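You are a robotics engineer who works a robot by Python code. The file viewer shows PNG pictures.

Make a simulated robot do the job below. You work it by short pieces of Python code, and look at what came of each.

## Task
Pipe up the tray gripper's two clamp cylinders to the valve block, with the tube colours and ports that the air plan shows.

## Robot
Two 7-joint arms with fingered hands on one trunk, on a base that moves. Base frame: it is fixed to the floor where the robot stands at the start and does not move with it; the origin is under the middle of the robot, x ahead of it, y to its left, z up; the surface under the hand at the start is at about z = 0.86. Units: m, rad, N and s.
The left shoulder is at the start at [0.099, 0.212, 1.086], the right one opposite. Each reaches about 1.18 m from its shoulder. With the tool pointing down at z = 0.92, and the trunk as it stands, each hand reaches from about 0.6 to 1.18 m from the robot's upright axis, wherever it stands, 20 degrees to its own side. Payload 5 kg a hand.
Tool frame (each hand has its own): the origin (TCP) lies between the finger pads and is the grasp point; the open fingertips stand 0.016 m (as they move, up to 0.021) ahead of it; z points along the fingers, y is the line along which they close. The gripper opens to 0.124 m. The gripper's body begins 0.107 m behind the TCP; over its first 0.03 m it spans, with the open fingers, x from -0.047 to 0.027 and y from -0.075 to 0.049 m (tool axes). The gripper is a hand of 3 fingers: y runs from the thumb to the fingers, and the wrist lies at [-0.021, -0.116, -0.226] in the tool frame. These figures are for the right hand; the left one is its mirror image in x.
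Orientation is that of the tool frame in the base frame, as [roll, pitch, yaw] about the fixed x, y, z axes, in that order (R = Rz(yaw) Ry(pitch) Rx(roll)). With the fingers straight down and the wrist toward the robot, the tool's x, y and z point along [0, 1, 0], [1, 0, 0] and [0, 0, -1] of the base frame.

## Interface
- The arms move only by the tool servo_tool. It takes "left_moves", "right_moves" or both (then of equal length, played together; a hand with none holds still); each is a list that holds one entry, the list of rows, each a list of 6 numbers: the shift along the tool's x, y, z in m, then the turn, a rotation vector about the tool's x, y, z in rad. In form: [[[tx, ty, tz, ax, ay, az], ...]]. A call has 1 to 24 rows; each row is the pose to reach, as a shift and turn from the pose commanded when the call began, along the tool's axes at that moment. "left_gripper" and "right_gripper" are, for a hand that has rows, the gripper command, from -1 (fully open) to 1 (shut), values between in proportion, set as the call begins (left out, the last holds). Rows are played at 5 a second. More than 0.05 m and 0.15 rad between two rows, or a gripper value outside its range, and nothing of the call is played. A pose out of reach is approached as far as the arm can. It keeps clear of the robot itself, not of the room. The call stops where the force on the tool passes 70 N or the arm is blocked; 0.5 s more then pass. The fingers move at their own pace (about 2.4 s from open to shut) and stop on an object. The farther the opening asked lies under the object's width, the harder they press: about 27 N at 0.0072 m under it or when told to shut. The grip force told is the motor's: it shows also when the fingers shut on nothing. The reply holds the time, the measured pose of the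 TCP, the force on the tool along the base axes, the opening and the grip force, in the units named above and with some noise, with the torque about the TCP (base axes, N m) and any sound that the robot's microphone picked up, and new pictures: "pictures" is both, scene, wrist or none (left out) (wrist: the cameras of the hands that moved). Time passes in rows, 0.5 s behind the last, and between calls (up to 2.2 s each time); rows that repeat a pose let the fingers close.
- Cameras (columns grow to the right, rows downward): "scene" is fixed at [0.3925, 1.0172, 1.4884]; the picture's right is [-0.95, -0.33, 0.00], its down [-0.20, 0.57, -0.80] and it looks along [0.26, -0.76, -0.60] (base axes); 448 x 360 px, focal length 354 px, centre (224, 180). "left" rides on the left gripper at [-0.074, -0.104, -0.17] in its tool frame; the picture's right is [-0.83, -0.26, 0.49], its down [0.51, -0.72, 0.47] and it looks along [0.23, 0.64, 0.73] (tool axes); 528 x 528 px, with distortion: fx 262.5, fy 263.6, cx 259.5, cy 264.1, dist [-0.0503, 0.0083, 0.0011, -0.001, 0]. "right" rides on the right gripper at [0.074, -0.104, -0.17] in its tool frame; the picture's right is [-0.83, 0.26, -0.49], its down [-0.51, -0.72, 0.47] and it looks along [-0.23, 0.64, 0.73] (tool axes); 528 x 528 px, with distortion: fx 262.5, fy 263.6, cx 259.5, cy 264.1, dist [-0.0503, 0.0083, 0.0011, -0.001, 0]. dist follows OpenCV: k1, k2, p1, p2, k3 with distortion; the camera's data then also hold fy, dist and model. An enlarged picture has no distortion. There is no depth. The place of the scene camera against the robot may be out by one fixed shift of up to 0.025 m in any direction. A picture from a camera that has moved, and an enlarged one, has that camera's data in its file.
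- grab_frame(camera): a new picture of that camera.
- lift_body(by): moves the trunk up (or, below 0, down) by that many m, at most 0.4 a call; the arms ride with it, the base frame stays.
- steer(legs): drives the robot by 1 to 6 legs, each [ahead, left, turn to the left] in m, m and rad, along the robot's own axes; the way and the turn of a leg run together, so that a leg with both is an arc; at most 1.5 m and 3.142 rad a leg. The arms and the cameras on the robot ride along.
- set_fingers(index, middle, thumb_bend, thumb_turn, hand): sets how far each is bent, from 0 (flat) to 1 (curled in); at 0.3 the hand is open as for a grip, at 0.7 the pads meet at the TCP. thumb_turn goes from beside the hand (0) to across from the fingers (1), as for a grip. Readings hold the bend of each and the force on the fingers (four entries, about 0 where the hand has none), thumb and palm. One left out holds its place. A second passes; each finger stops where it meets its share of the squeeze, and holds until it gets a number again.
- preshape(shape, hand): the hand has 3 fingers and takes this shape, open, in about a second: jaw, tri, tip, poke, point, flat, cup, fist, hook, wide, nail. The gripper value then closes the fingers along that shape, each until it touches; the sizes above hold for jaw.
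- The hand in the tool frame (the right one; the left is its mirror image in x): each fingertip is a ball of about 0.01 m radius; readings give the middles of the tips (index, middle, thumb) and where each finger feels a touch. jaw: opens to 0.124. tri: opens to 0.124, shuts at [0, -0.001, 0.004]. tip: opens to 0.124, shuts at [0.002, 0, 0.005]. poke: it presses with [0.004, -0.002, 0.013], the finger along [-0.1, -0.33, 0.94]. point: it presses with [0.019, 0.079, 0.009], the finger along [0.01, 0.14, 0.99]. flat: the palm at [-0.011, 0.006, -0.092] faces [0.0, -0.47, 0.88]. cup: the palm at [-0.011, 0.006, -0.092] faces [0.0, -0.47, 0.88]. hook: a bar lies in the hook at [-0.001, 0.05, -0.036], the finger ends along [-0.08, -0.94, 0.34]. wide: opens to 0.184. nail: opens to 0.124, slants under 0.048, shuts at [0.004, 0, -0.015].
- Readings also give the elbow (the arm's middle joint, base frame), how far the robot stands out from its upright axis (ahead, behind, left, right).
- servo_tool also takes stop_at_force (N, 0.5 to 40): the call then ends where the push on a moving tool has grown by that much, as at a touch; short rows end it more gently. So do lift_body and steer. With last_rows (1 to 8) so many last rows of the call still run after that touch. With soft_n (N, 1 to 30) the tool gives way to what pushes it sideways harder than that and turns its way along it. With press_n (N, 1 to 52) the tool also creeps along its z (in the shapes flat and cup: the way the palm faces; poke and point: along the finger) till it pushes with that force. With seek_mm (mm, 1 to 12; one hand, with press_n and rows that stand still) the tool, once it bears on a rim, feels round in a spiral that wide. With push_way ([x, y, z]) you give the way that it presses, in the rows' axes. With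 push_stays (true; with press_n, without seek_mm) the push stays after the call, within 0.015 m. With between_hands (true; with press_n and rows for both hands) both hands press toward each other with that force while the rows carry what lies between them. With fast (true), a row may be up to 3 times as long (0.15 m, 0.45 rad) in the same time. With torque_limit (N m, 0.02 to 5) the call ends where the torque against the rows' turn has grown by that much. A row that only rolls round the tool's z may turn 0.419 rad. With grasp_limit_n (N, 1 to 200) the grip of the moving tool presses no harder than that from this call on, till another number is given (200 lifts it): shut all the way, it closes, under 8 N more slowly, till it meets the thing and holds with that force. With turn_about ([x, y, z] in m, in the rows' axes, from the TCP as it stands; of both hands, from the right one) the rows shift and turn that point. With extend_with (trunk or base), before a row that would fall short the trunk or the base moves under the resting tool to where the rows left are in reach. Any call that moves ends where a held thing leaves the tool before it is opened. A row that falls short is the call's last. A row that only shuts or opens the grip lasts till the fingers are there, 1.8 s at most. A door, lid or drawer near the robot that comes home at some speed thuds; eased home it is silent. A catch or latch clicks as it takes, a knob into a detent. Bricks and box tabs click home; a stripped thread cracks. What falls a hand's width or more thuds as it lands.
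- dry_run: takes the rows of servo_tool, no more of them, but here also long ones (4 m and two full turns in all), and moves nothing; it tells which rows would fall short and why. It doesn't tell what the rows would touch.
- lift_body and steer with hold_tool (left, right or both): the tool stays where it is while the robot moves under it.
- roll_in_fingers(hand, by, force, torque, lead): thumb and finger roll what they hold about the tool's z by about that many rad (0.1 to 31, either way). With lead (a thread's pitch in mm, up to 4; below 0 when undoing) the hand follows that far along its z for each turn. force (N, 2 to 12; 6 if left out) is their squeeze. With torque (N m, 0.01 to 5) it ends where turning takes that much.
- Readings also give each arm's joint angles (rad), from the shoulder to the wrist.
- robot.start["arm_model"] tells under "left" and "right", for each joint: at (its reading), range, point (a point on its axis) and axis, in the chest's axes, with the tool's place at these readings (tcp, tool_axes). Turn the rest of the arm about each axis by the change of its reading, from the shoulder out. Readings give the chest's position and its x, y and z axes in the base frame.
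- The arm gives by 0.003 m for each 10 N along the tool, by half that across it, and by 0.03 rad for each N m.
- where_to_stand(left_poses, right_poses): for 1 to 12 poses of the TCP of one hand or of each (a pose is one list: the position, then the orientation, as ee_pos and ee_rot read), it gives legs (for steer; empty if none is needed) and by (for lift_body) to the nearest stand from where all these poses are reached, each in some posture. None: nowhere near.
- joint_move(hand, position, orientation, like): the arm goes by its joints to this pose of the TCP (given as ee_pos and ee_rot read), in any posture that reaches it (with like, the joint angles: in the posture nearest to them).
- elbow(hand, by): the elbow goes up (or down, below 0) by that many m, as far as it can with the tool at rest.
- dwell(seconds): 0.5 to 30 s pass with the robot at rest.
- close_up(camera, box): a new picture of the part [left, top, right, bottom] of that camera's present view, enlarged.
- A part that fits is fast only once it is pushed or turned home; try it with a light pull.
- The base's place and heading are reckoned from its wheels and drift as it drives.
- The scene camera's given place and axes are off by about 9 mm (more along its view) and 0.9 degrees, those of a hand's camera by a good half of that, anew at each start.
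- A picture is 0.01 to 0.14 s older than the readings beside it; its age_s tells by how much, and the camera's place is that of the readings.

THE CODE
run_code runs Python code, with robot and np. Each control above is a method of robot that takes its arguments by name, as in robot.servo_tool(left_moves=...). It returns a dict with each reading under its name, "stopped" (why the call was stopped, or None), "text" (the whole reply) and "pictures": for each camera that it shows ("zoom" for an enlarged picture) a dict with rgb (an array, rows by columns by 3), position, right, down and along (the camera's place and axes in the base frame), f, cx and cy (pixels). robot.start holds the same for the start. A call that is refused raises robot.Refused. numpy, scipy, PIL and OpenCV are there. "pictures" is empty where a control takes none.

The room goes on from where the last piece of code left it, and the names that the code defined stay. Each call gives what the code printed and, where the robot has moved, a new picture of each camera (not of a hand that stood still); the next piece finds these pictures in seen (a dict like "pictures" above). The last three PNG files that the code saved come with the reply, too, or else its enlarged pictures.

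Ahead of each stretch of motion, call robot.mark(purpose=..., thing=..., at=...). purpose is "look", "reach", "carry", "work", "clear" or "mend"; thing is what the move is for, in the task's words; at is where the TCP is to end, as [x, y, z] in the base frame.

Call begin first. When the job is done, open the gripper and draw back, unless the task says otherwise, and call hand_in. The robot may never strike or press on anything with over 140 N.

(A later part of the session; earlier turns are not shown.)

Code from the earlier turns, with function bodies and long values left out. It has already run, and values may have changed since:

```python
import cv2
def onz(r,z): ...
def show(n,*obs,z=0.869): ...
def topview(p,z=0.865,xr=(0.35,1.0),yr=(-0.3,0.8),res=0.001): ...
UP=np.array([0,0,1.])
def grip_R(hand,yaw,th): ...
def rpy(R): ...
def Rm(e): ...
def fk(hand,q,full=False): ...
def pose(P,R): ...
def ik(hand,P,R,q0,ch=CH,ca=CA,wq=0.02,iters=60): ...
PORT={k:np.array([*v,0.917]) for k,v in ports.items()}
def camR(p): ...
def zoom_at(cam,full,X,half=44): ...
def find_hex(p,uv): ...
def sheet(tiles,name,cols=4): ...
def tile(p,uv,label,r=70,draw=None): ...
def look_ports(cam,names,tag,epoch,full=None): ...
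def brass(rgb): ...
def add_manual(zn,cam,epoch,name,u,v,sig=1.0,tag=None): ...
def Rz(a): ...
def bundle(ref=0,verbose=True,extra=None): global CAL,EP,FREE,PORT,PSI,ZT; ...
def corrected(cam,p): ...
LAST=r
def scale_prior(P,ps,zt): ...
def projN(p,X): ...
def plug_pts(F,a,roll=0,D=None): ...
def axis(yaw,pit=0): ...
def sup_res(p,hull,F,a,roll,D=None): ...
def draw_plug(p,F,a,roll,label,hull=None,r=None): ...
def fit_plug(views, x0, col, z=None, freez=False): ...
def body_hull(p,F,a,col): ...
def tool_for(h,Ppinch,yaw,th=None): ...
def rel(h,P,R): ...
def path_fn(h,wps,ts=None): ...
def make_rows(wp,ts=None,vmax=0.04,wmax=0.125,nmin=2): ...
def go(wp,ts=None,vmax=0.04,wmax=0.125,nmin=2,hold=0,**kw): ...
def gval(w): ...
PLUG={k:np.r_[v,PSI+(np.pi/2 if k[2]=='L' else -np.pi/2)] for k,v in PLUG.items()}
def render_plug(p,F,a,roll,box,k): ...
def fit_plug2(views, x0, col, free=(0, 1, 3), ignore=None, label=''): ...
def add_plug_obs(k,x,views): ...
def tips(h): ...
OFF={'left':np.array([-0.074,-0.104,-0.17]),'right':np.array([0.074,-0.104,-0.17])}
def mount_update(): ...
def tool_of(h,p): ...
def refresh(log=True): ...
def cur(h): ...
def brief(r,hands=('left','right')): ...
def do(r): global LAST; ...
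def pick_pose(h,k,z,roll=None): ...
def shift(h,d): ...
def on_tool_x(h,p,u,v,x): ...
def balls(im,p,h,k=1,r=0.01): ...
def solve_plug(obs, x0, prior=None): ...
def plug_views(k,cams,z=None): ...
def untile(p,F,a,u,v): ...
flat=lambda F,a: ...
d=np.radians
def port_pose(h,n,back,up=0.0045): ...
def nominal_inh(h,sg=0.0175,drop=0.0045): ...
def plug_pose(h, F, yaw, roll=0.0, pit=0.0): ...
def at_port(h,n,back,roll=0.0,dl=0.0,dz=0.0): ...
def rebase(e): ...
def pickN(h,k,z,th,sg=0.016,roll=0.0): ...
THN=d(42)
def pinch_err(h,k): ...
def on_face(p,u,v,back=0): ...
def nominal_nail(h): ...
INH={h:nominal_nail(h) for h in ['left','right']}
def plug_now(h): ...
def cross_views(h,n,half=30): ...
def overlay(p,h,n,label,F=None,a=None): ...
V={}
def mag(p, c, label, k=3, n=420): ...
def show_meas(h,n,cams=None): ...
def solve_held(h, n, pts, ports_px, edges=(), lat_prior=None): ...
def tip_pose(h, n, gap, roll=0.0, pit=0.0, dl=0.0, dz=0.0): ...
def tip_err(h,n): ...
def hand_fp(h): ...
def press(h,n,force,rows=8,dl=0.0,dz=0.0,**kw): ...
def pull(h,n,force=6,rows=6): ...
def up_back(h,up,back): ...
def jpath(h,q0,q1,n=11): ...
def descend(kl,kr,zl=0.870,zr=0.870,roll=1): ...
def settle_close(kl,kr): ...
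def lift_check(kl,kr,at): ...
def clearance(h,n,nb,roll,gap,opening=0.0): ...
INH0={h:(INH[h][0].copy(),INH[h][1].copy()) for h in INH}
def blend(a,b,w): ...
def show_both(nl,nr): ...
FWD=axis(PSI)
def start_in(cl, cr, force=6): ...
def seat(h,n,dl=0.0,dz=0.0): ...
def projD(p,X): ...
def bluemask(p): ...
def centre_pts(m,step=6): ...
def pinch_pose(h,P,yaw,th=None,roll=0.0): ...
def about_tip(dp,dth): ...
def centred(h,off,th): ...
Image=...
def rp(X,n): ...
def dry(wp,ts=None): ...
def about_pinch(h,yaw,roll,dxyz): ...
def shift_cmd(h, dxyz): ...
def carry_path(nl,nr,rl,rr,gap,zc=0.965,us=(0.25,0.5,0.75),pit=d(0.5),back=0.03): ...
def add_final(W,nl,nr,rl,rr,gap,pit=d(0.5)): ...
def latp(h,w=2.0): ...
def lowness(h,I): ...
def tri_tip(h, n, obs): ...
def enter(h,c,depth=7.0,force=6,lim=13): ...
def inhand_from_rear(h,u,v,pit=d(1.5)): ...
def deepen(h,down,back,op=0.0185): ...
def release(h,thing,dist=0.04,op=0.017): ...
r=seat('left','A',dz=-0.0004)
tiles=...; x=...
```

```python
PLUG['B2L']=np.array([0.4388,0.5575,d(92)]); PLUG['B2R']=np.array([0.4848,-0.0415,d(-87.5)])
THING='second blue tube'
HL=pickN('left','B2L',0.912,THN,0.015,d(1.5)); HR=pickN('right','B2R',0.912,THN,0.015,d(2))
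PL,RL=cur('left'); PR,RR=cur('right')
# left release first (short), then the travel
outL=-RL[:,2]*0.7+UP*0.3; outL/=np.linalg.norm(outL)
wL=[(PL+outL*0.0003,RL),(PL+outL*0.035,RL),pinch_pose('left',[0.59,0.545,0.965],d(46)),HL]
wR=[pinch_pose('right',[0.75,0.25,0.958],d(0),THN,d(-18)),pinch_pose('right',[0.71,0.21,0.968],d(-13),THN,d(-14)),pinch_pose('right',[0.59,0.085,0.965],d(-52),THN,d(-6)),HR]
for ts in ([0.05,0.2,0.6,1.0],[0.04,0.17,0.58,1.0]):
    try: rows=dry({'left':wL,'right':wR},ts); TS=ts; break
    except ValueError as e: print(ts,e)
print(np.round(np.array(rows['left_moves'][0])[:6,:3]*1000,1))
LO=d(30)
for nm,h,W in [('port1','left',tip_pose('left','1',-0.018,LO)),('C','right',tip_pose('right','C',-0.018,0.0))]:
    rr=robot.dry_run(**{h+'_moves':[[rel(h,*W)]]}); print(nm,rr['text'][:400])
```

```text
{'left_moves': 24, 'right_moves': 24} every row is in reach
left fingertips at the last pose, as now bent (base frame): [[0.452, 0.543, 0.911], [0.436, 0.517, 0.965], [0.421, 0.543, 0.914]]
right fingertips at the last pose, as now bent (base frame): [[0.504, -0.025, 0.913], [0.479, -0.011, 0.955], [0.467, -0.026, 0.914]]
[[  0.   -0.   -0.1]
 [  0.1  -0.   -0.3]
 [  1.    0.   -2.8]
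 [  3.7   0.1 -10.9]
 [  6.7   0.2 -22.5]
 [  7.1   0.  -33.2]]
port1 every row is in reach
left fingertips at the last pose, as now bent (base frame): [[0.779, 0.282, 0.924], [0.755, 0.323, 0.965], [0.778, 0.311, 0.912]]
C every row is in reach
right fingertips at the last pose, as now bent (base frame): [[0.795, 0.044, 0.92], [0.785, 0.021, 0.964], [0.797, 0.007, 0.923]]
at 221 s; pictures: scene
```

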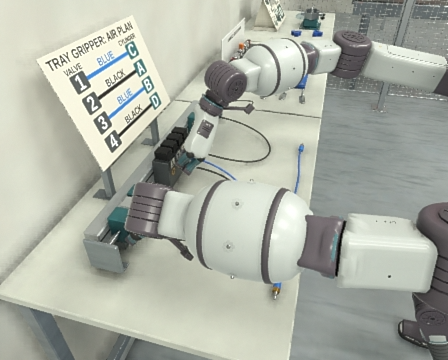

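```python
robot.mark(purpose='reach',thing=THING,at=[float(v) for v in HL[0]])
r=go({'left':wL,'right':wR},ts=TS,right_gripper=gval(0.026),left_gripper=gval(0.026))
tiles=[]
for h,k in [('left','B2L'),('right','B2R')]:
    vs=plug_views(k,[h])
    x,c,t=fit_plug2(vs,[*PLUG[k],0.3,ZT,0],'B',free=(0,1,2,3),label=k); print(k,np.round(x,4),np.degrees(x[2]),c,'was',PLUG[k]); tiles+=t
    x,c,t=fit_plug2(vs,[*PLUG[k],0.3,ZT,0],'B',free=(0,1,3),label=k); print(k,np.round(x,4),np.degrees(x[2]),c); tiles+=t
    vs=plug_views(k,['scene'])
    x,c,t=fit_plug2(vs,[*PLUG[k],0.3,ZT,0],'B',free=(0,1,2,3),label=k); print(k,np.round(x,4),np.degrees(x[2]),c); tiles+=t
sheet(tiles,'x.png',3)
full=robot.grab_frame(camera='scene')['pictures']['scene']; p=zoom_at('scene',corrected('scene',full),(PORT['A']+PORT['B'])/2,half=36); Image.fromarray(np.asarray(p['rgb']).astype(np.uint8)).save('pA.png')
```

```text
t 226.4 stopped None
  left [0.44   0.5549 0.9027] F [0.8, -0.2, -0.2] T [0.0, 0.04, 0.02] w 0.0263 gf 0.0 ff [0.1, 0.0, 0.0, 0.1, 0.0, 0.0] q [ 0.03  1.7   0.55  2.33  0.65 -1.5   0.71]
  right [ 0.488  -0.0403  0.9046] F [0.0, 0.4, -0.4] T [-0.01, 0.03, -0.01] w 0.0272 gf 0.0 ff [0.0, 0.1, 0.1, 0.0, 0.0, 0.0] q [ 2.61  0.37 -1.97  2.14  1.09 -1.87  1.4 ]
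  err left [-0.1  0.2 -0.8] [-2.3 -1.3 -0.4] rows 24
  err right [ 2.  -1.7  1.1] [ 1.5  3.4 -1.6] rows 24
B2L [0.4389 0.5578 1.6144 0.8812 0.8672 0.    ] 92.50056163801504 29.509009498858433 was [0.4388 0.5575 1.6057]
B2L [ 0.439   0.5578  1.6057 -0.1622  0.8672  0.    ] 92.0 29.491453915749048
B2L [0.439  0.5566 1.615  0.3034 0.8672 0.    ] 92.53440501002359 18.430063596067953
B2R [ 0.4875 -0.0411 -1.5122  0.1755  0.8672  0.    ] -86.6445563383743 22.836584323765145 was [ 0.4848 -0.0415 -1.5272]
B2R [ 0.4873 -0.0411 -1.5272  0.1786  0.8672  0.    ] -87.5 22.916440427643515
B2R [ 0.4847 -0.0418 -1.5582  0.6249  0.8672  0.    ] -89.27924662276861 26.138555095715123
at 226 s; pictures: scene, right, left, x.png, pA.png
```

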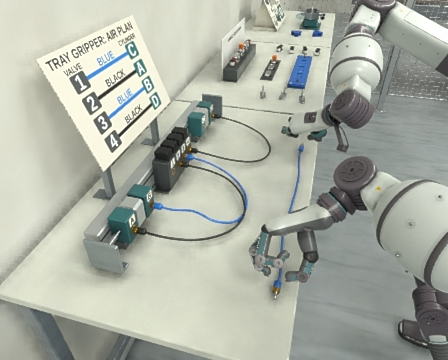

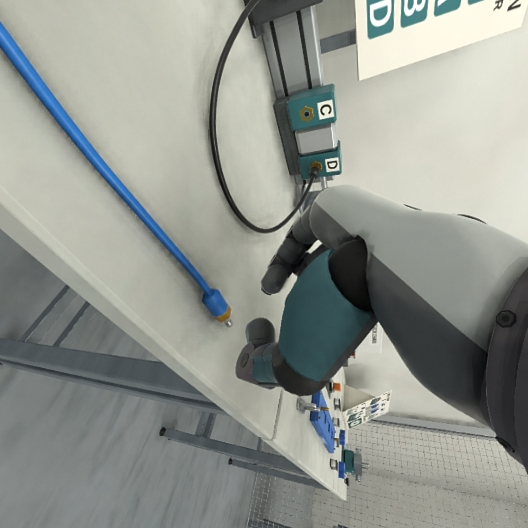

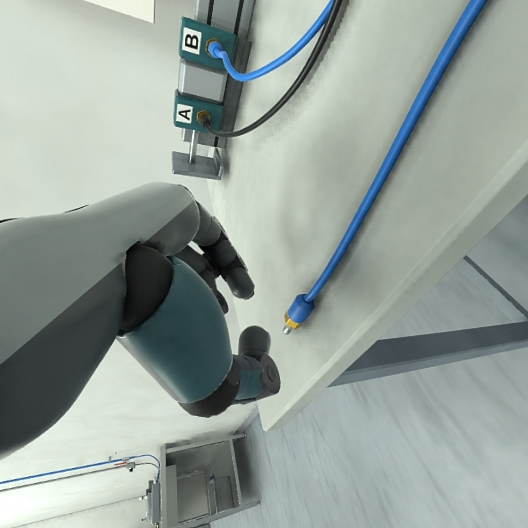

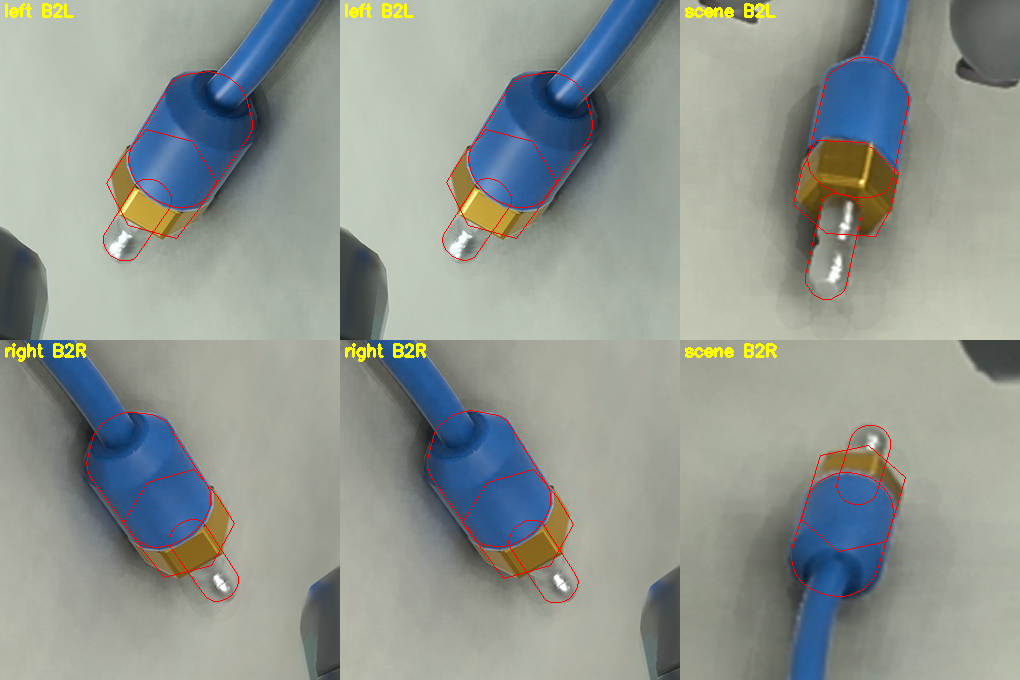

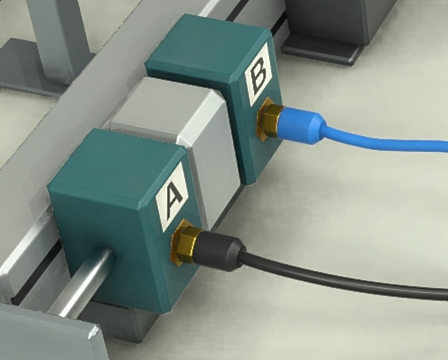

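```python
PLUG['B2L']=np.array([0.439,0.5578,d(92.3)]); PLUG['B2R']=np.array([0.4873,-0.0411,d(-87.3)])
robot.mark(purpose='reach',thing=THING,at=[float(v) for v in pickN('left','B2L',0.872,THN,0.015)[0]])
r=go({'left':[pickN('left','B2L',0.888,THN,0.0155,d(1.8)),pickN('left','B2L',0.8695,THN,0.0155,d(1.8))],'right':[pickN('right','B2R',0.888,THN,0.0145,d(2.0)),pickN('right','B2R',0.869,THN,0.0145,d(2.0))]},ts=[0.55,1.0],vmax=0.0055,stop_at_force=4)
pinch_err('left','B2L'); pinch_err('right','B2R'); print(r.get('left_touch'),r.get('right_touch'))
def holdpic():
    a=robot.close_up(camera='left',box=[215,265,303,353])['pictures']['zoom']; b=robot.close_up(camera='right',box=[215,265,303,353])['pictures']['zoom']
    sheet([np.asarray(a['rgb']).astype(np.uint8),np.asarray(b['rgb']).astype(np.uint8)],'hold.png',2)
holdpic()
```

```text
t 229.6 stopped stopped in row 11 (right hand): the force on the tool changed by as much as was asked; the commanded pose now lies on the row's line, as far along as the tool got
  left [0.4394 0.555  0.8617] F [0.1, 0.5, 1.6] T [0.0, -0.01, 0.01] w 0.0267 gf 0.1 ff [0.0, 0.0, 0.0, 0.0, 1.2, 0.0] q [-0.03  1.72  0.5   2.33  0.58 -1.47  0.79]
  right [ 0.4887 -0.0364  0.8629] F [-0.6, -0.3, 2.2] T [0.02, 0.01, 0.0] w 0.0272 gf 0.1 ff [0.1, 0.0, 0.0, 0.0, 2.0, 0.1] q [ 2.55  0.35 -2.01  2.13  1.03 -1.85  1.45]
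  err left [-1.   0.5  0.7] [-2.1  2.5 -5.6] rows 11
  err right [0.2 2.3 2.5] [ 4.4 -3.7  6.2] rows 11
  pinch left s [-16.3 -16.4] lat [-23.4  23.5] up [3.3 3.3]
  pinch right s [-17.5 -17.9] lat [ 24.4 -23.3] up [5.1 5.9]
[None, None, [-0.01, -0.0176, -0.0066]] [None, None, [0.0101, -0.0168, -0.0056]]
at 230 s; pictures: scene, right, left, hold.png
```

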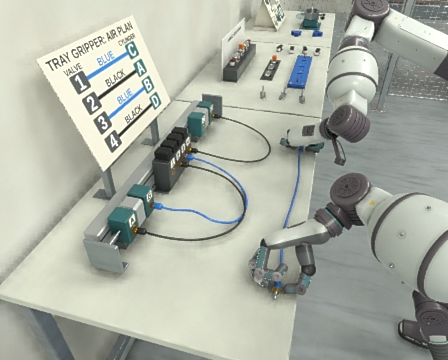

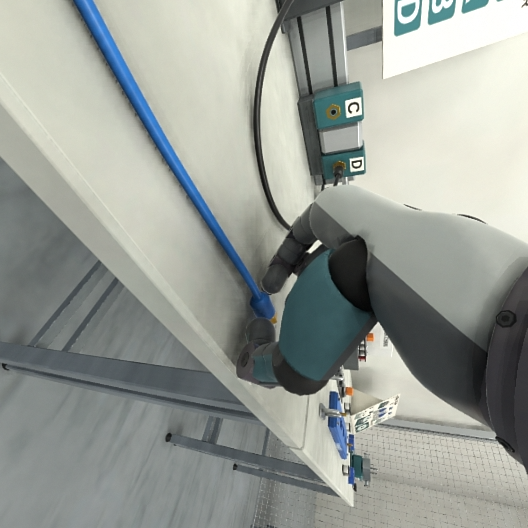

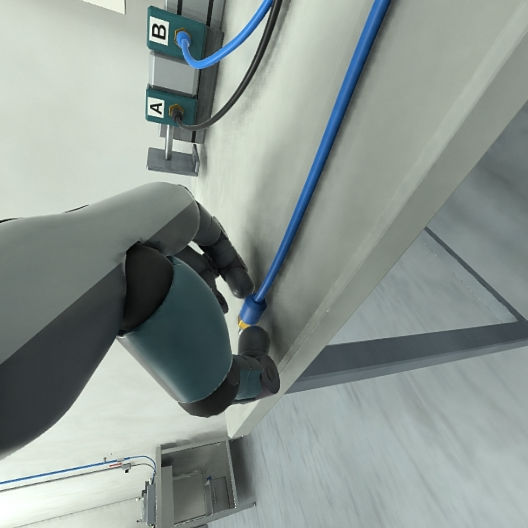

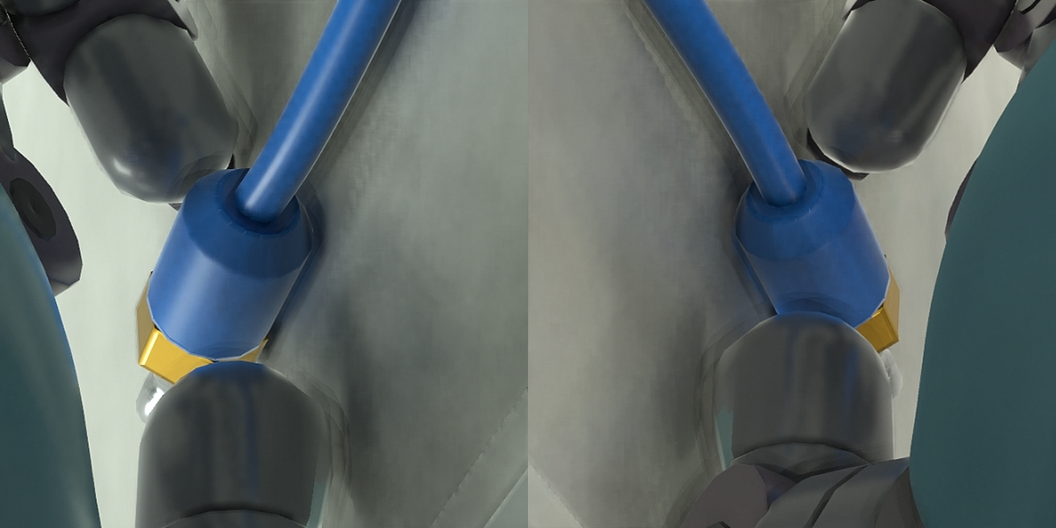

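```python
yl,yr=PLUG['B2L'][2],PLUG['B2R'][2]
WR=about_pinch('right',yr,d(-1.0),axis(yr)*0.0012-UP*0.0014)
WL=about_pinch('left',yl,d(-0.6),-UP*0.0011)
r=go({'left':[WL],'right':[WR]},nmin=2); print(r.get('left_touch'),r.get('right_touch'))
fz={h:r[h+'_ft_force'][2] for h in ('left','right')}
dz={h:float(np.clip((fz[h]-6)/6000,-0.0007,0.0004)) for h in fz}; print(fz,dz)
r=go({h:[shift(h,[0,0,dz[h]])] for h in dz},hold=2,left_gripper=1.0,right_gripper=1.0,grasp_limit_n=12)
pinch_err('left','B2L'); pinch_err('right','B2R'); print(r.get('left_touch'),r.get('right_touch')); holdpic()
```

```text
t 230.4 stopped None
  left [0.4382 0.556  0.8622] F [0.8, 0.4, 2.0] T [-0.02, -0.02, 0.02] w 0.0262 gf 0.1 ff [1.4, 0.0, 0.0, 0.0, 0.8, 0.1] q [-0.04  1.73  0.5   2.32  0.59 -1.47  0.78]
  right [ 0.4882 -0.0376  0.8631] F [-0.9, 0.3, 6.6] T [0.05, 0.08, 0.0] w 0.0273 gf 0.0 ff [2.2, 0.0, 0.0, 0.0, 4.5, 0.1] q [ 2.59  0.33 -2.06  2.12  1.07 -1.8   1.46]
  err left [-1.1  1.   1.7] [5.8 3.1 1.2] rows 2
  err right [-0.4 -0.1  1.5] [-5.4 -2.9 -0.8] rows 2
[[-0.0092, 0.0171, -0.0044], None, [-0.0116, -0.0174, -0.0059]] [[0.0095, 0.018, -0.0054], None, [0.0102, -0.0171, -0.007]]
{'left': 2.0, 'right': 6.6} {'left': -0.0006666666666666666, 'right': 9.999999999999994e-05}
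t 231.7 stopped None
  left [0.4407 0.5548 0.8628] F [1.2, 1.6, 5.0] T [-0.04, 0.01, 0.02] w 0.0132 gf 11.7 ff [8.3, 0.0, 0.0, 0.0, 3.6, 0.1] q [-0.04  1.73  0.5   2.32  0.58 -1.46  0.79]
  right [ 0.4865 -0.0384  0.8631] F [1.6, -1.2, 5.8] T [0.07, -0.06, 0.0] w 0.0133 gf 12.4 ff [9.6, 0.1, 0.1, 0.0, 3.8, 0.0] q [ 2.59  0.33 -2.06  2.13  1.07 -1.8   1.46]
  err left [ 2.5 -1.2  1.2] [-1.6 -4.3 -1. ] rows 4
  err right [-1.7 -0.7 -0.1] [ 3.3 -2.1 -0.7] rows 4
  pinch left s [-17.3 -16.3] lat [-15.8  16.1] up [4.8 5.8]
  pinch right s [-18.1 -16.7] lat [ 13.9 -18.7] up [2.7 6.6]
[[-0.0087, 0.0079, -0.0078], None, [-0.0036, -0.0078, -0.0122]] [[0.0077, 0.0096, -0.0077], None, [0.0034, -0.0082, -0.0133]]
at 232 s; pictures: scene, right, left, hold.png
```

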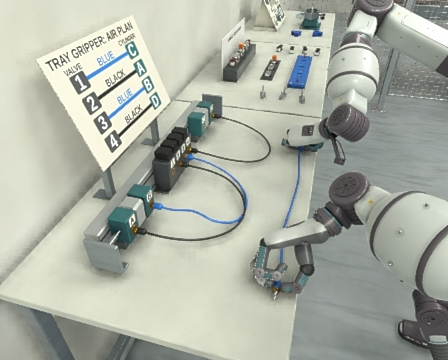

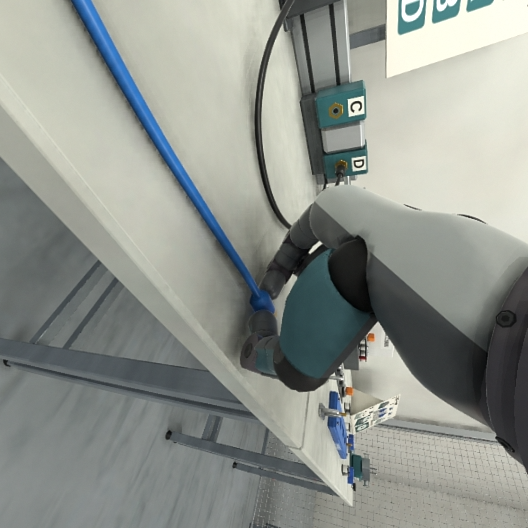

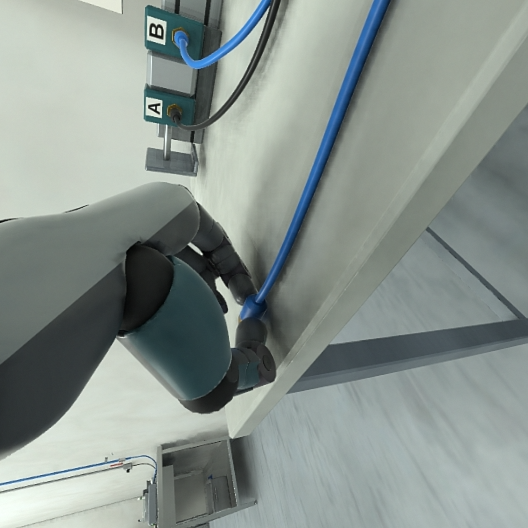

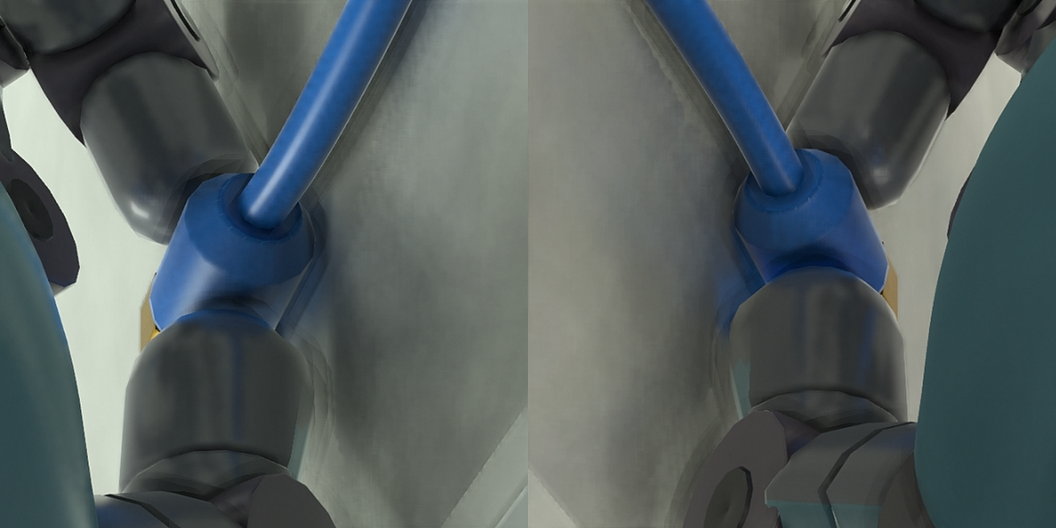

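```python
LO=d(30)
r=lift_check('B2L','B2R',tip_pose('left','1',0.012,LO)[0]); print(r.get('left_touch'),r.get('right_touch'))
print(plug_now('left'),plug_now('right'))
sc=corrected('scene',robot.grab_frame(camera='scene')['pictures']['scene'])
Image.fromarray(topview(sc)).save('top.png')
```

```text
t 233.0 stopped None
  left [0.4397 0.5519 0.8842] F [-0.5, 0.6, 0.6] T [0.02, 0.01, -0.01] w 0.0099 gf 5.6 ff [4.5, 0.0, 0.1, 0.0, 4.4, 0.0] q [-0.    1.74  0.52  2.33  0.63 -1.49  0.76]
  right [ 0.4873 -0.0353  0.883 ] F [0.0, 0.0, -0.5] T [0.0, 0.02, 0.04] w 0.0106 gf 5.7 ff [4.2, 0.1, 0.0, 0.1, 4.1, 0.0] q [ 2.62  0.33 -2.04  2.13  1.1  -1.81  1.44]
  err left [-1.1  0.1 -2.6] [ 1.1  3.9 -1.8] rows 4
  err right [ 0.9  0.  -4. ] [-3.5  2.7 -0.8] rows 4
[[-0.0048, 0.0128, -0.0142], [0.0132, -0.0025, -0.0702], [-0.0022, -0.0168, -0.0157]] [[0.0063, 0.0154, -0.0143], [-0.013, -0.0029, -0.0706], [0.0031, -0.0165, -0.016]]
[[-0.0049, 0.0073, -0.0112], None, [-0.0026, -0.0092, -0.0111]] [[0.0054, 0.0068, -0.012], None, [0.003, -0.01, -0.0123]]
(array([0.4377, 0.5564, 0.8888]), array([92.6426,  4.242 ])) (array([ 0.4856, -0.0405,  0.887 ]), array([-86.1342,   4.2807]))
at 233 s; pictures: scene, right, left, hold.png, top.png
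```

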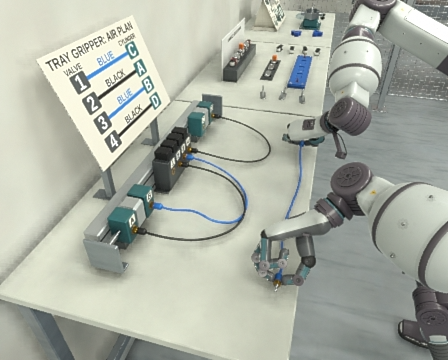

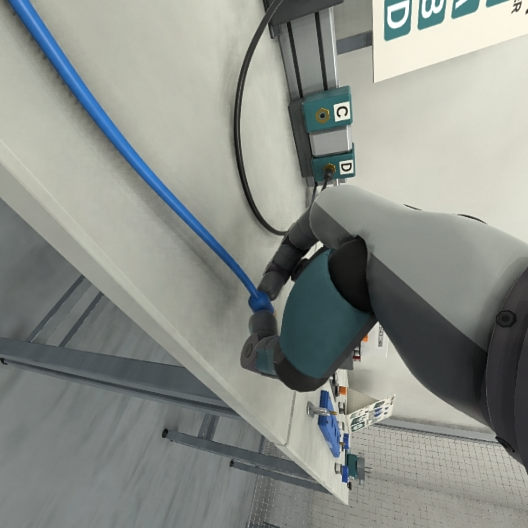

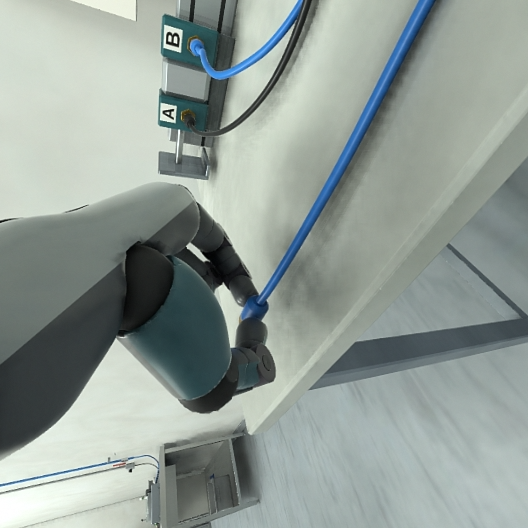

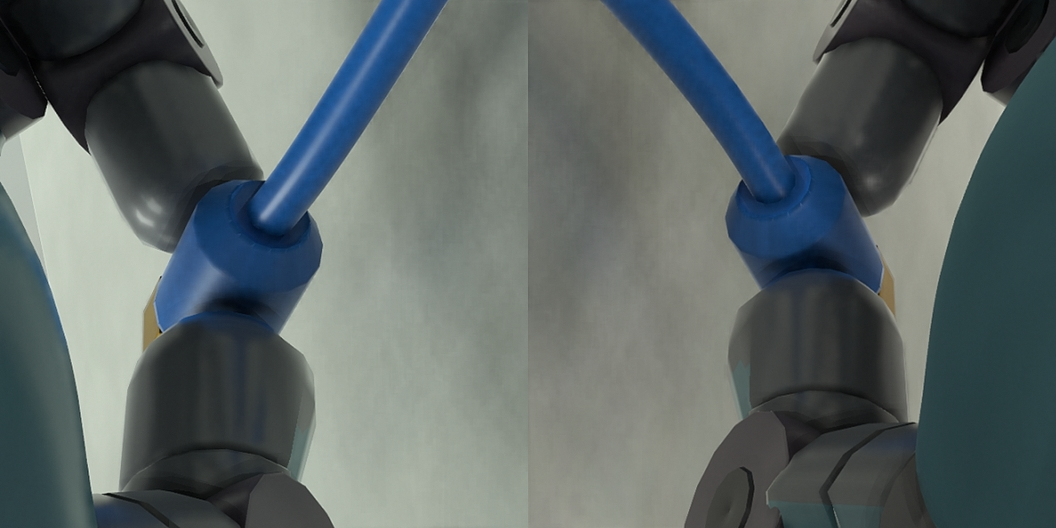

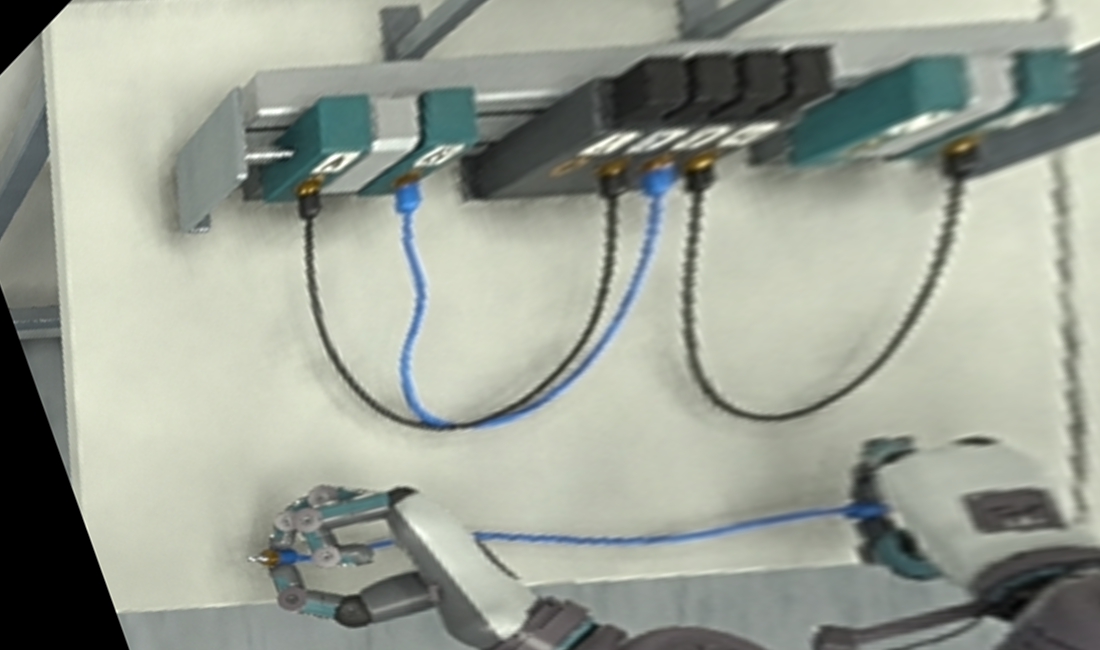

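```python
lf=corrected('left',robot.grab_frame(camera='left')['pictures']['left'])
tl=[]
for z in (0.865,0.875,0.885,0.895):
    a=topview(sc,z,(0.5,0.82),(0.25,0.6),0.001); b=topview(lf,z,(0.5,0.82),(0.25,0.6),0.001); m=(a*0.5+b*0.5).astype(np.uint8)
    cv2.putText(m,str(z),(4,16),cv2.FONT_HERSHEY_SIMPLEX,0.5,(255,0,0),1); tl.append(m)
Image.fromarray(np.hstack(tl)).resize((2100,480)).save('zz.png')
for ro in (28,30):
    P,R=tip_pose('left','1',-0.018,d(ro),d(0.5)); print(ro,'camera',np.round(P+R@OFF['left'],3),'wrist',np.round(P+R@np.array([0.021,-0.116,-0.226]),3))
Wc=carry_path('1','C',LO,0.0,0.014,zc=0.975,us=(0.22,0.48,0.76))
Wc2=add_final(Wc,'1','C',LO,0.0,0.014); TS=[0.21,0.43,0.66,0.86,1.0]
for w in Wc2['left']: print(np.round(w[0],3),np.round(w[0]+w[1]@OFF['left'],3))
rows=dry(Wc2,TS)
```

```text
28 camera [0.622 0.415 0.938] wrist [0.658 0.476 1.023]
30 camera [0.622 0.416 0.933] wrist [0.658 0.479 1.017]
0.22 [0.519 0.524 0.944] [ 0.563 -0.052  0.944] 0.577
0.48 [0.612 0.464 0.975] [ 0.649 -0.044  0.975] 0.51
0.76 [0.701 0.379 0.959] [ 0.728 -0.015  0.959] 0.395
[0.52  0.518 0.939] [0.367 0.395 1.021]
[0.611 0.459 0.971] [0.415 0.412 1.038]
[0.698 0.374 0.963] [0.496 0.423 1.009]
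[0.746 0.299 0.935] [0.567 0.411 0.962]
[0.76  0.288 0.911] [0.59  0.413 0.933]
{'left_moves': 23, 'right_moves': 23} every row is in reach
left fingertips at the last pose, as now bent (base frame): [[0.749, 0.282, 0.926], [0.726, 0.323, 0.965], [0.749, 0.31, 0.914]]
right fingertips at the last pose, as now bent (base frame): [[0.763, 0.038, 0.918], [0.744, 0.02, 0.974], [0.765, 0.006, 0.921]]
at 233 s; pictures: scene
```

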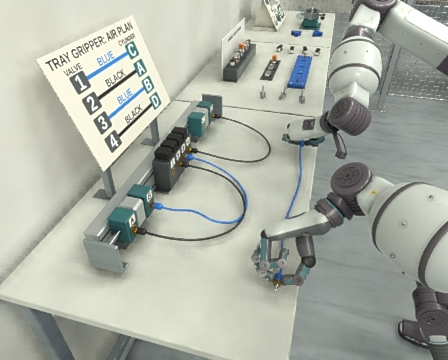

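View zz.png

```text
The path zz.png is not an absolute path, it should start with `/`. Maybe you meant /zz.png?
```

```python
Image.fromarray(np.vstack([np.hstack(tl[:2]),np.hstack(tl[2:])])).resize((1050,960)).save('zz2.png')
```

```text
at 233 s; pictures: zz2.png
```

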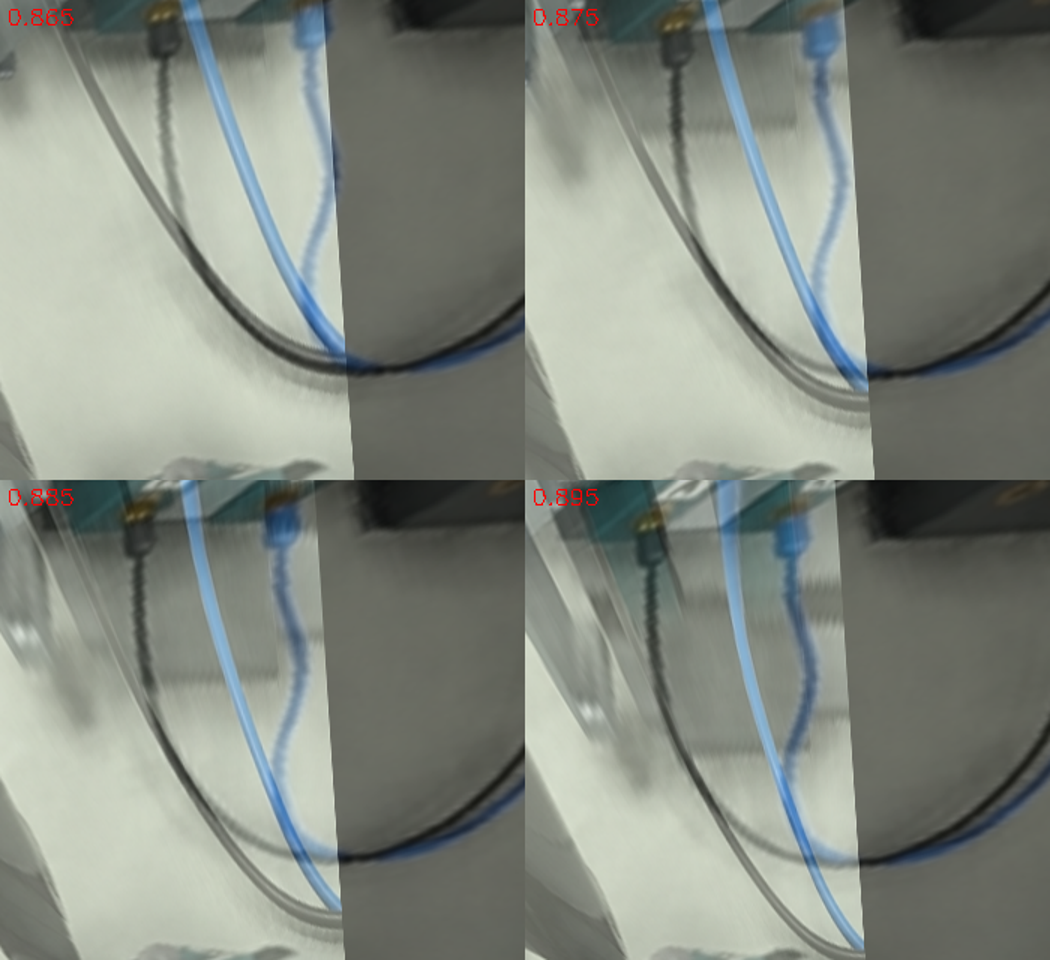

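```python
r=go(Wc2,ts=TS,grasp_limit_n=20)
print(r.get('left_touch'),r.get('right_touch'))
show_both('1','C')
```

```text
t 238.2 stopped None
  left [0.761  0.2904 0.913 ] F [0.4, 0.0, -0.1] T [0.01, -0.03, 0.04] w 0.0081 gf 9.6 ff [8.2, 0.1, 0.0, 0.0, 8.8, 0.0] q [-0.4   2.38  0.5   1.44  0.88  0.7   0.36]
  right [0.7752 0.024  0.9114] F [0.3, 0.6, 0.1] T [0.03, -0.03, -0.02] w 0.0087 gf 9.6 ff [8.4, 0.0, 0.0, 0.0, 8.4, 0.0] q [ 2.37  0.57 -1.79  1.46  1.81 -0.57 -1.03]
  err left [0.7 2.1 2.1] [ 2.3 -5.8  7.1] rows 23
  err right [-1.6 -0.9  1.1] [-0.7  2.  -2.5] rows 23
[[-0.0002, 0.0064, -0.0067], None, [0.0008, -0.0099, -0.0063]] [[0.0023, 0.0074, -0.0079], None, [0.0014, -0.0093, -0.0093]]
at 238 s; pictures: scene, right, left, x.png
```

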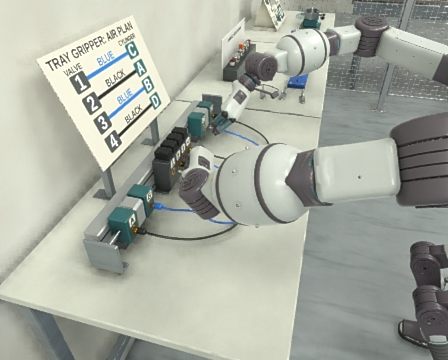

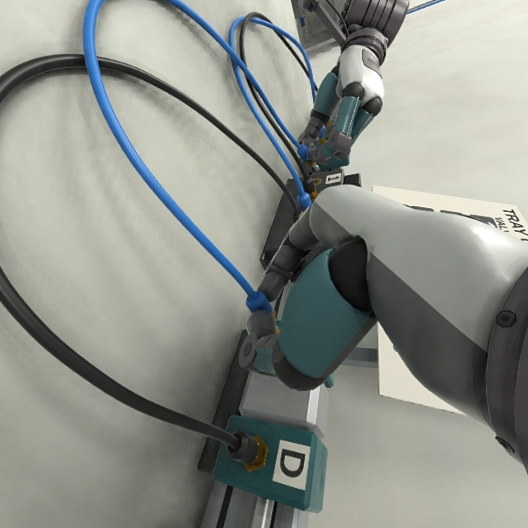

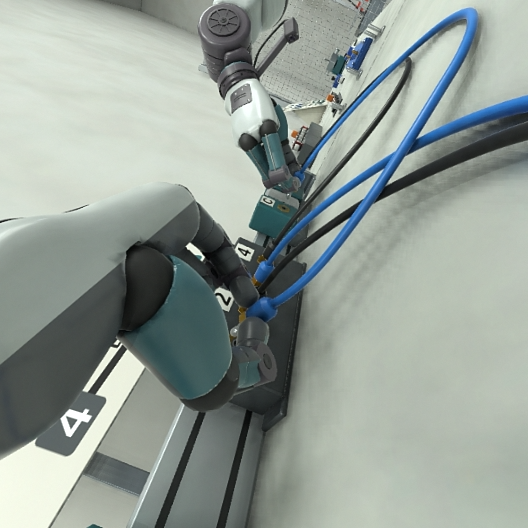

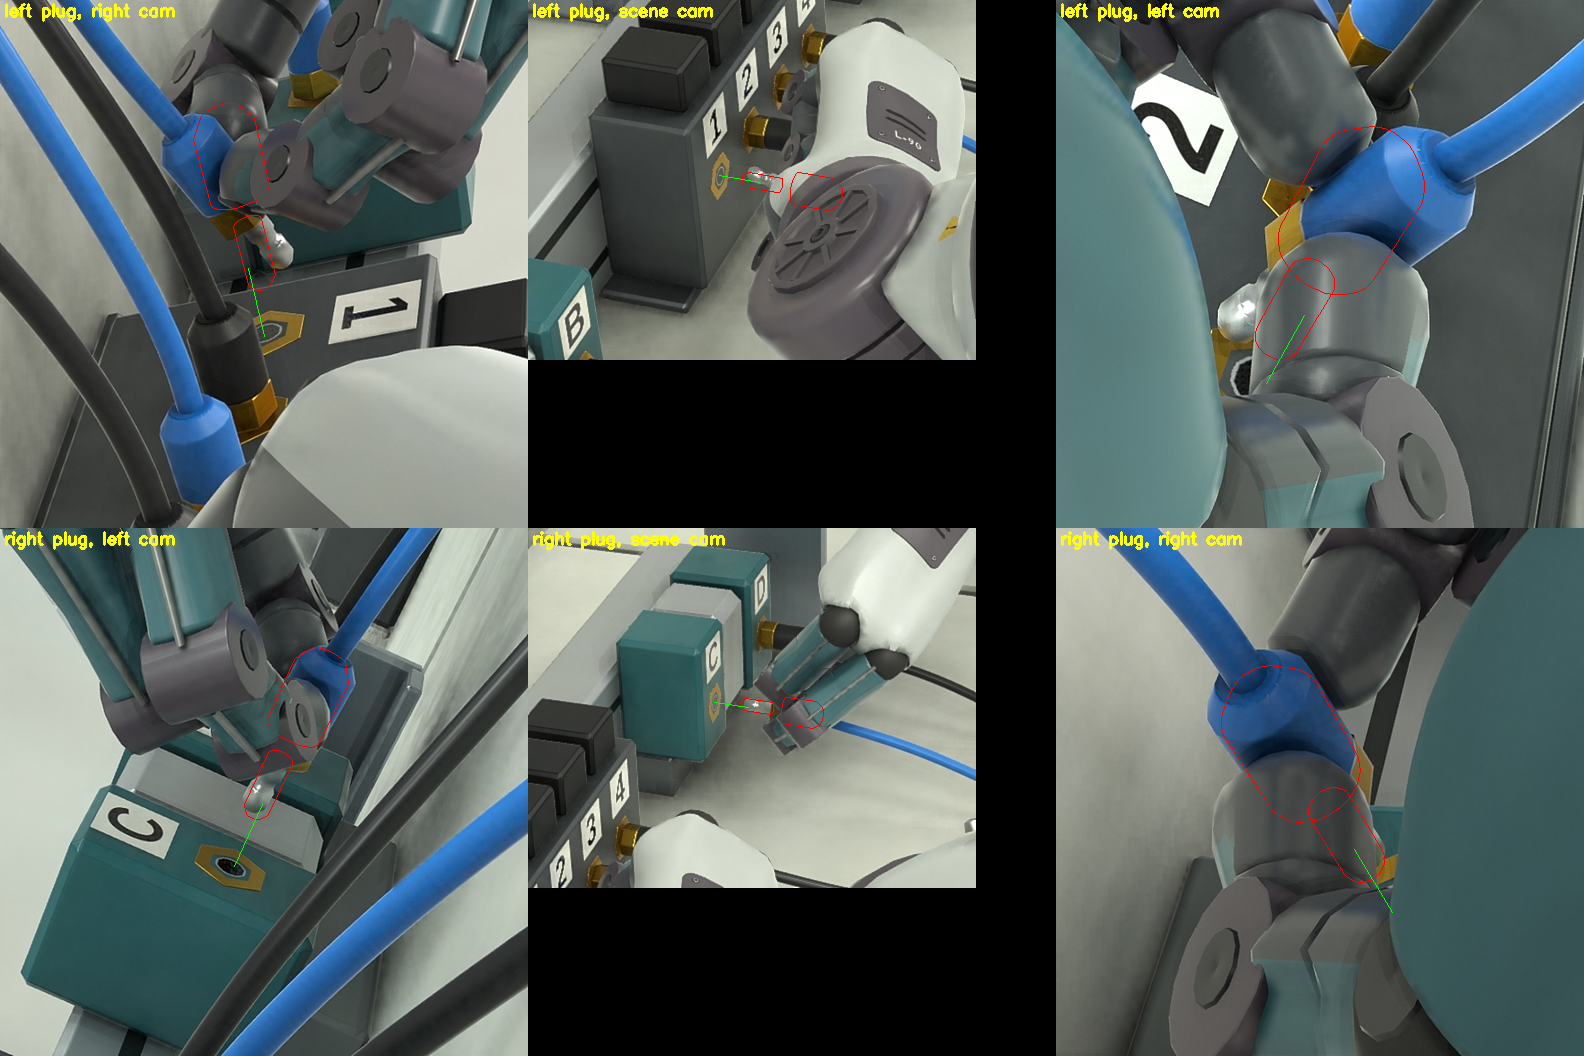

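```python
def tiles_at(h,spec,name):
    sheet([mag(V[h][c],np.array(px,float),c)[0] for c,px in spec],name,len(spec))
tiles_at('left',[('right',(275,290)),('right',(195,160)),('scene',(212,178)),('left',(195,335)),('left',(375,185))],'m_left.png')
show_meas('right','C')
print(LAST['left_fingertips'])
```

```text
[[-0.0048, 0.0128, -0.0142], [0.0127, -0.003, -0.0711], [-0.0035, -0.0169, -0.0159]]
at 238 s; pictures: m_right.png
```

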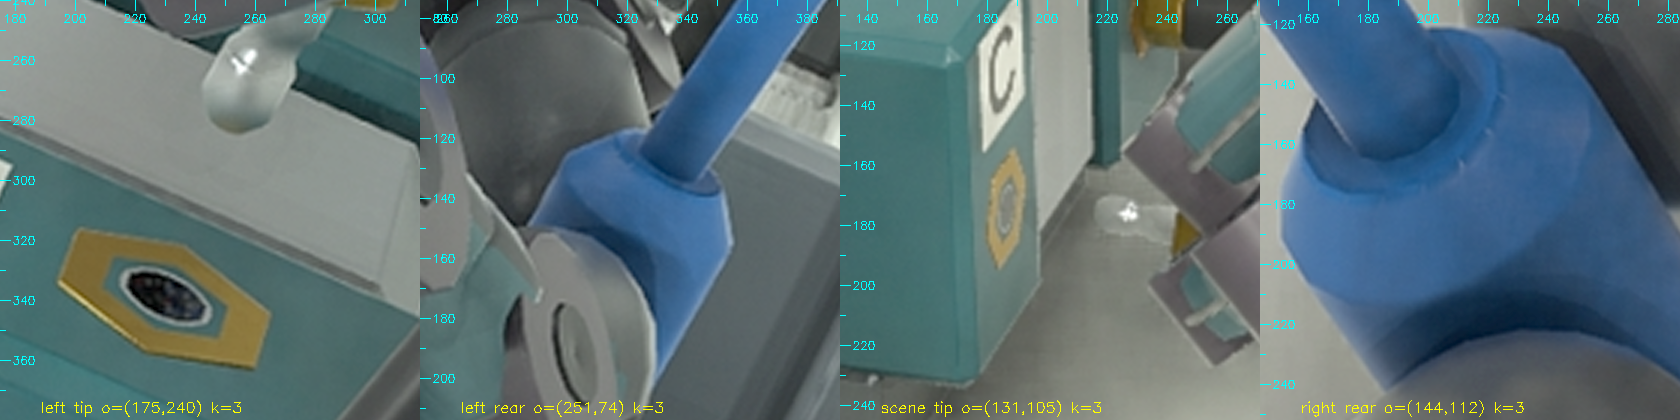

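```python
tiles_at('left',[('right',(275,290)),('right',(195,160)),('scene',(212,178))],'m_left1.png')
tiles_at('left',[('left',(195,335)),('left',(375,185))],'m_left2.png')
```

```text
at 238 s; pictures: m_left1.png, m_left2.png
```

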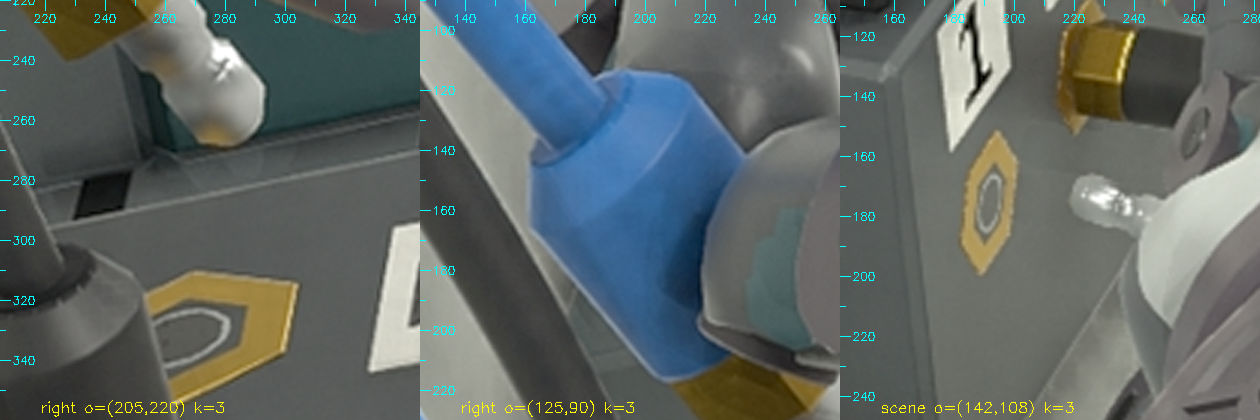

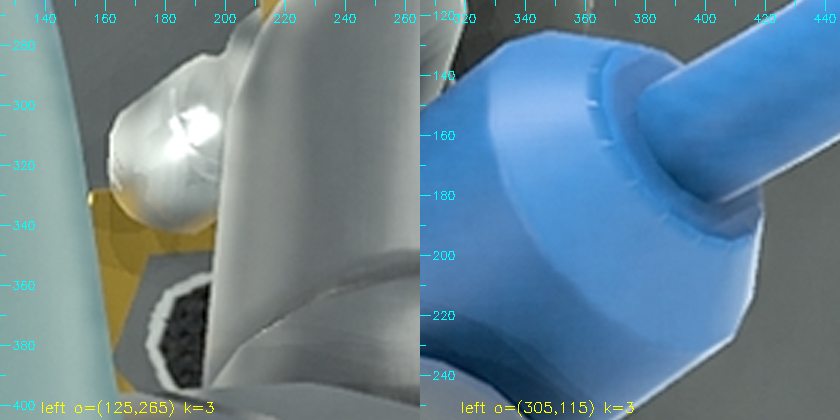

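```python
il=solve_held('left','1',[('right',0.0145,277,252.7),('right',-0.029,178.3,130),('scene',0.0145,226.3,173.7),('left',0.0145,184.3,319.3),('left',-0.029,390.3,162.7)],{'right':(262,333.3),'scene':(191.7,175.7)},edges=[('right',163.3,166.7),('right',205,215),('right',233.3,140),('left',410,226.7),('left',371.7,251.7)])
lowness('left',il)
il2=solve_held('left','1',[('left',0.0145,184.3,319.3),('left',-0.029,390.3,162.7)],{},edges=[('left',410,226.7),('left',371.7,251.7),('left',331.7,131.7)],lat_prior=latp('left')); lowness('left',il2)
ir=solve_held('right','C',[('left',0.0145,256.7,269.7),('left',-0.029,337.7,129),('scene',0.0145,222,176.7),('right',-0.029,191.3,148.7)],{'left':(230,338.7),'scene':(186.3,174.3)},edges=[('left',355,155.7),('left',331,197.3),('left',299.3,127.3),('right',151.7,190.3),('right',184,240.3),('right',247.3,132),('right',280.7,188.7)])
lowness('right',ir)
tri_tip('right','C',{'left':((256.7,269.7),(230,338.7)),'scene':((222,176.7),(186.3,174.3))})
tri_tip('left','1',{'right':((277,252.7),(262,333.3)),'scene':((226.3,173.7),(191.7,175.7))})
tip_err('right','C'); tip_err('left','1')
```

```text
shift right [-2.2 -2.8]
 shift scene [0.5 0.5]
left tip rel port: along -16.2 lat 4.9 up 9.3 mm; yaw err 9.4 pitch 21.1 [ 0.51 -0.03  0.07 -0.02 -0.32 -0.09  0.64  0.08  0.52  0.15 -0.08 -0.
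  0.04  0.31  0.71  0.58  0.38  0.73  0.32  0.02]
 in hand [ 0.0058 -0.0013 -0.0019] [0.9607 0.0358 0.2754] tips s [np.float64(-13.1), np.float64(-13.3)]
 low in pinch 9.8 mm, pinch s -13.2
left tip rel port: along -17.5 lat 5.9 up 9.9 mm; yaw err 8.5 pitch 20.9 [ 0.08 -0.01  0.02  0.14 -0.15  0.06  0.08  0.28  0.7   0.53  0.26  0.53
 -0.06]
 in hand [ 0.0055 -0.0021 -0.0037] [0.9574 0.0455 0.2852] tips s [np.float64(-12.2), np.float64(-12.8)]
 low in pinch 8.1 mm, pinch s -12.5
 shift left [-3.6  1. ]
 shift scene [ 0.1 -0.1]
right tip rel port: along -17.7 lat -0.7 up 1.5 mm; yaw err -2.1 pitch 3.6 [-0.05  0.16 -0.76 -0.05  0.11 -0.01 -0.4  -0.32 -0.11  0.03 -0.03 -0.07
  0.11  0.31  0.24  0.54  0.12  0.42  0.53  0.4 ]
 in hand [-0.0045 -0.0012 -0.0004] [-0.8233 -0.0159  0.5674] tips s [np.float64(-15.3), np.float64(-15.2)]
 low in pinch 6.6 mm, pinch s -15.3
right tip: along -18.0 lat -1.1 up 1.2 res [-0.07  0.41  0.4  -0.13] sd per 0.2mm [0.27 0.56 0.22]
left tip: along -16.6 lat 4.4 up 7.9 res [0.15 0.11 0.1  0.14] sd per 0.2mm [0.16 0.24 0.17]
  tip right C along -15.6 lat -0.9 up 1.0 yaw -0.1 pitch 0.4 fingers [0.0048, 0.014, -0.0134] [0.0037, -0.0173, -0.0158]
  tip left 1 along -13.2 lat 2.2 up 2.2 yaw 0.4 pitch 0.8 fingers [-0.0048, 0.0128, -0.0142] [-0.0035, -0.0169, -0.0159]
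at 238 s; pictures: x_left.png, x_right.png
```

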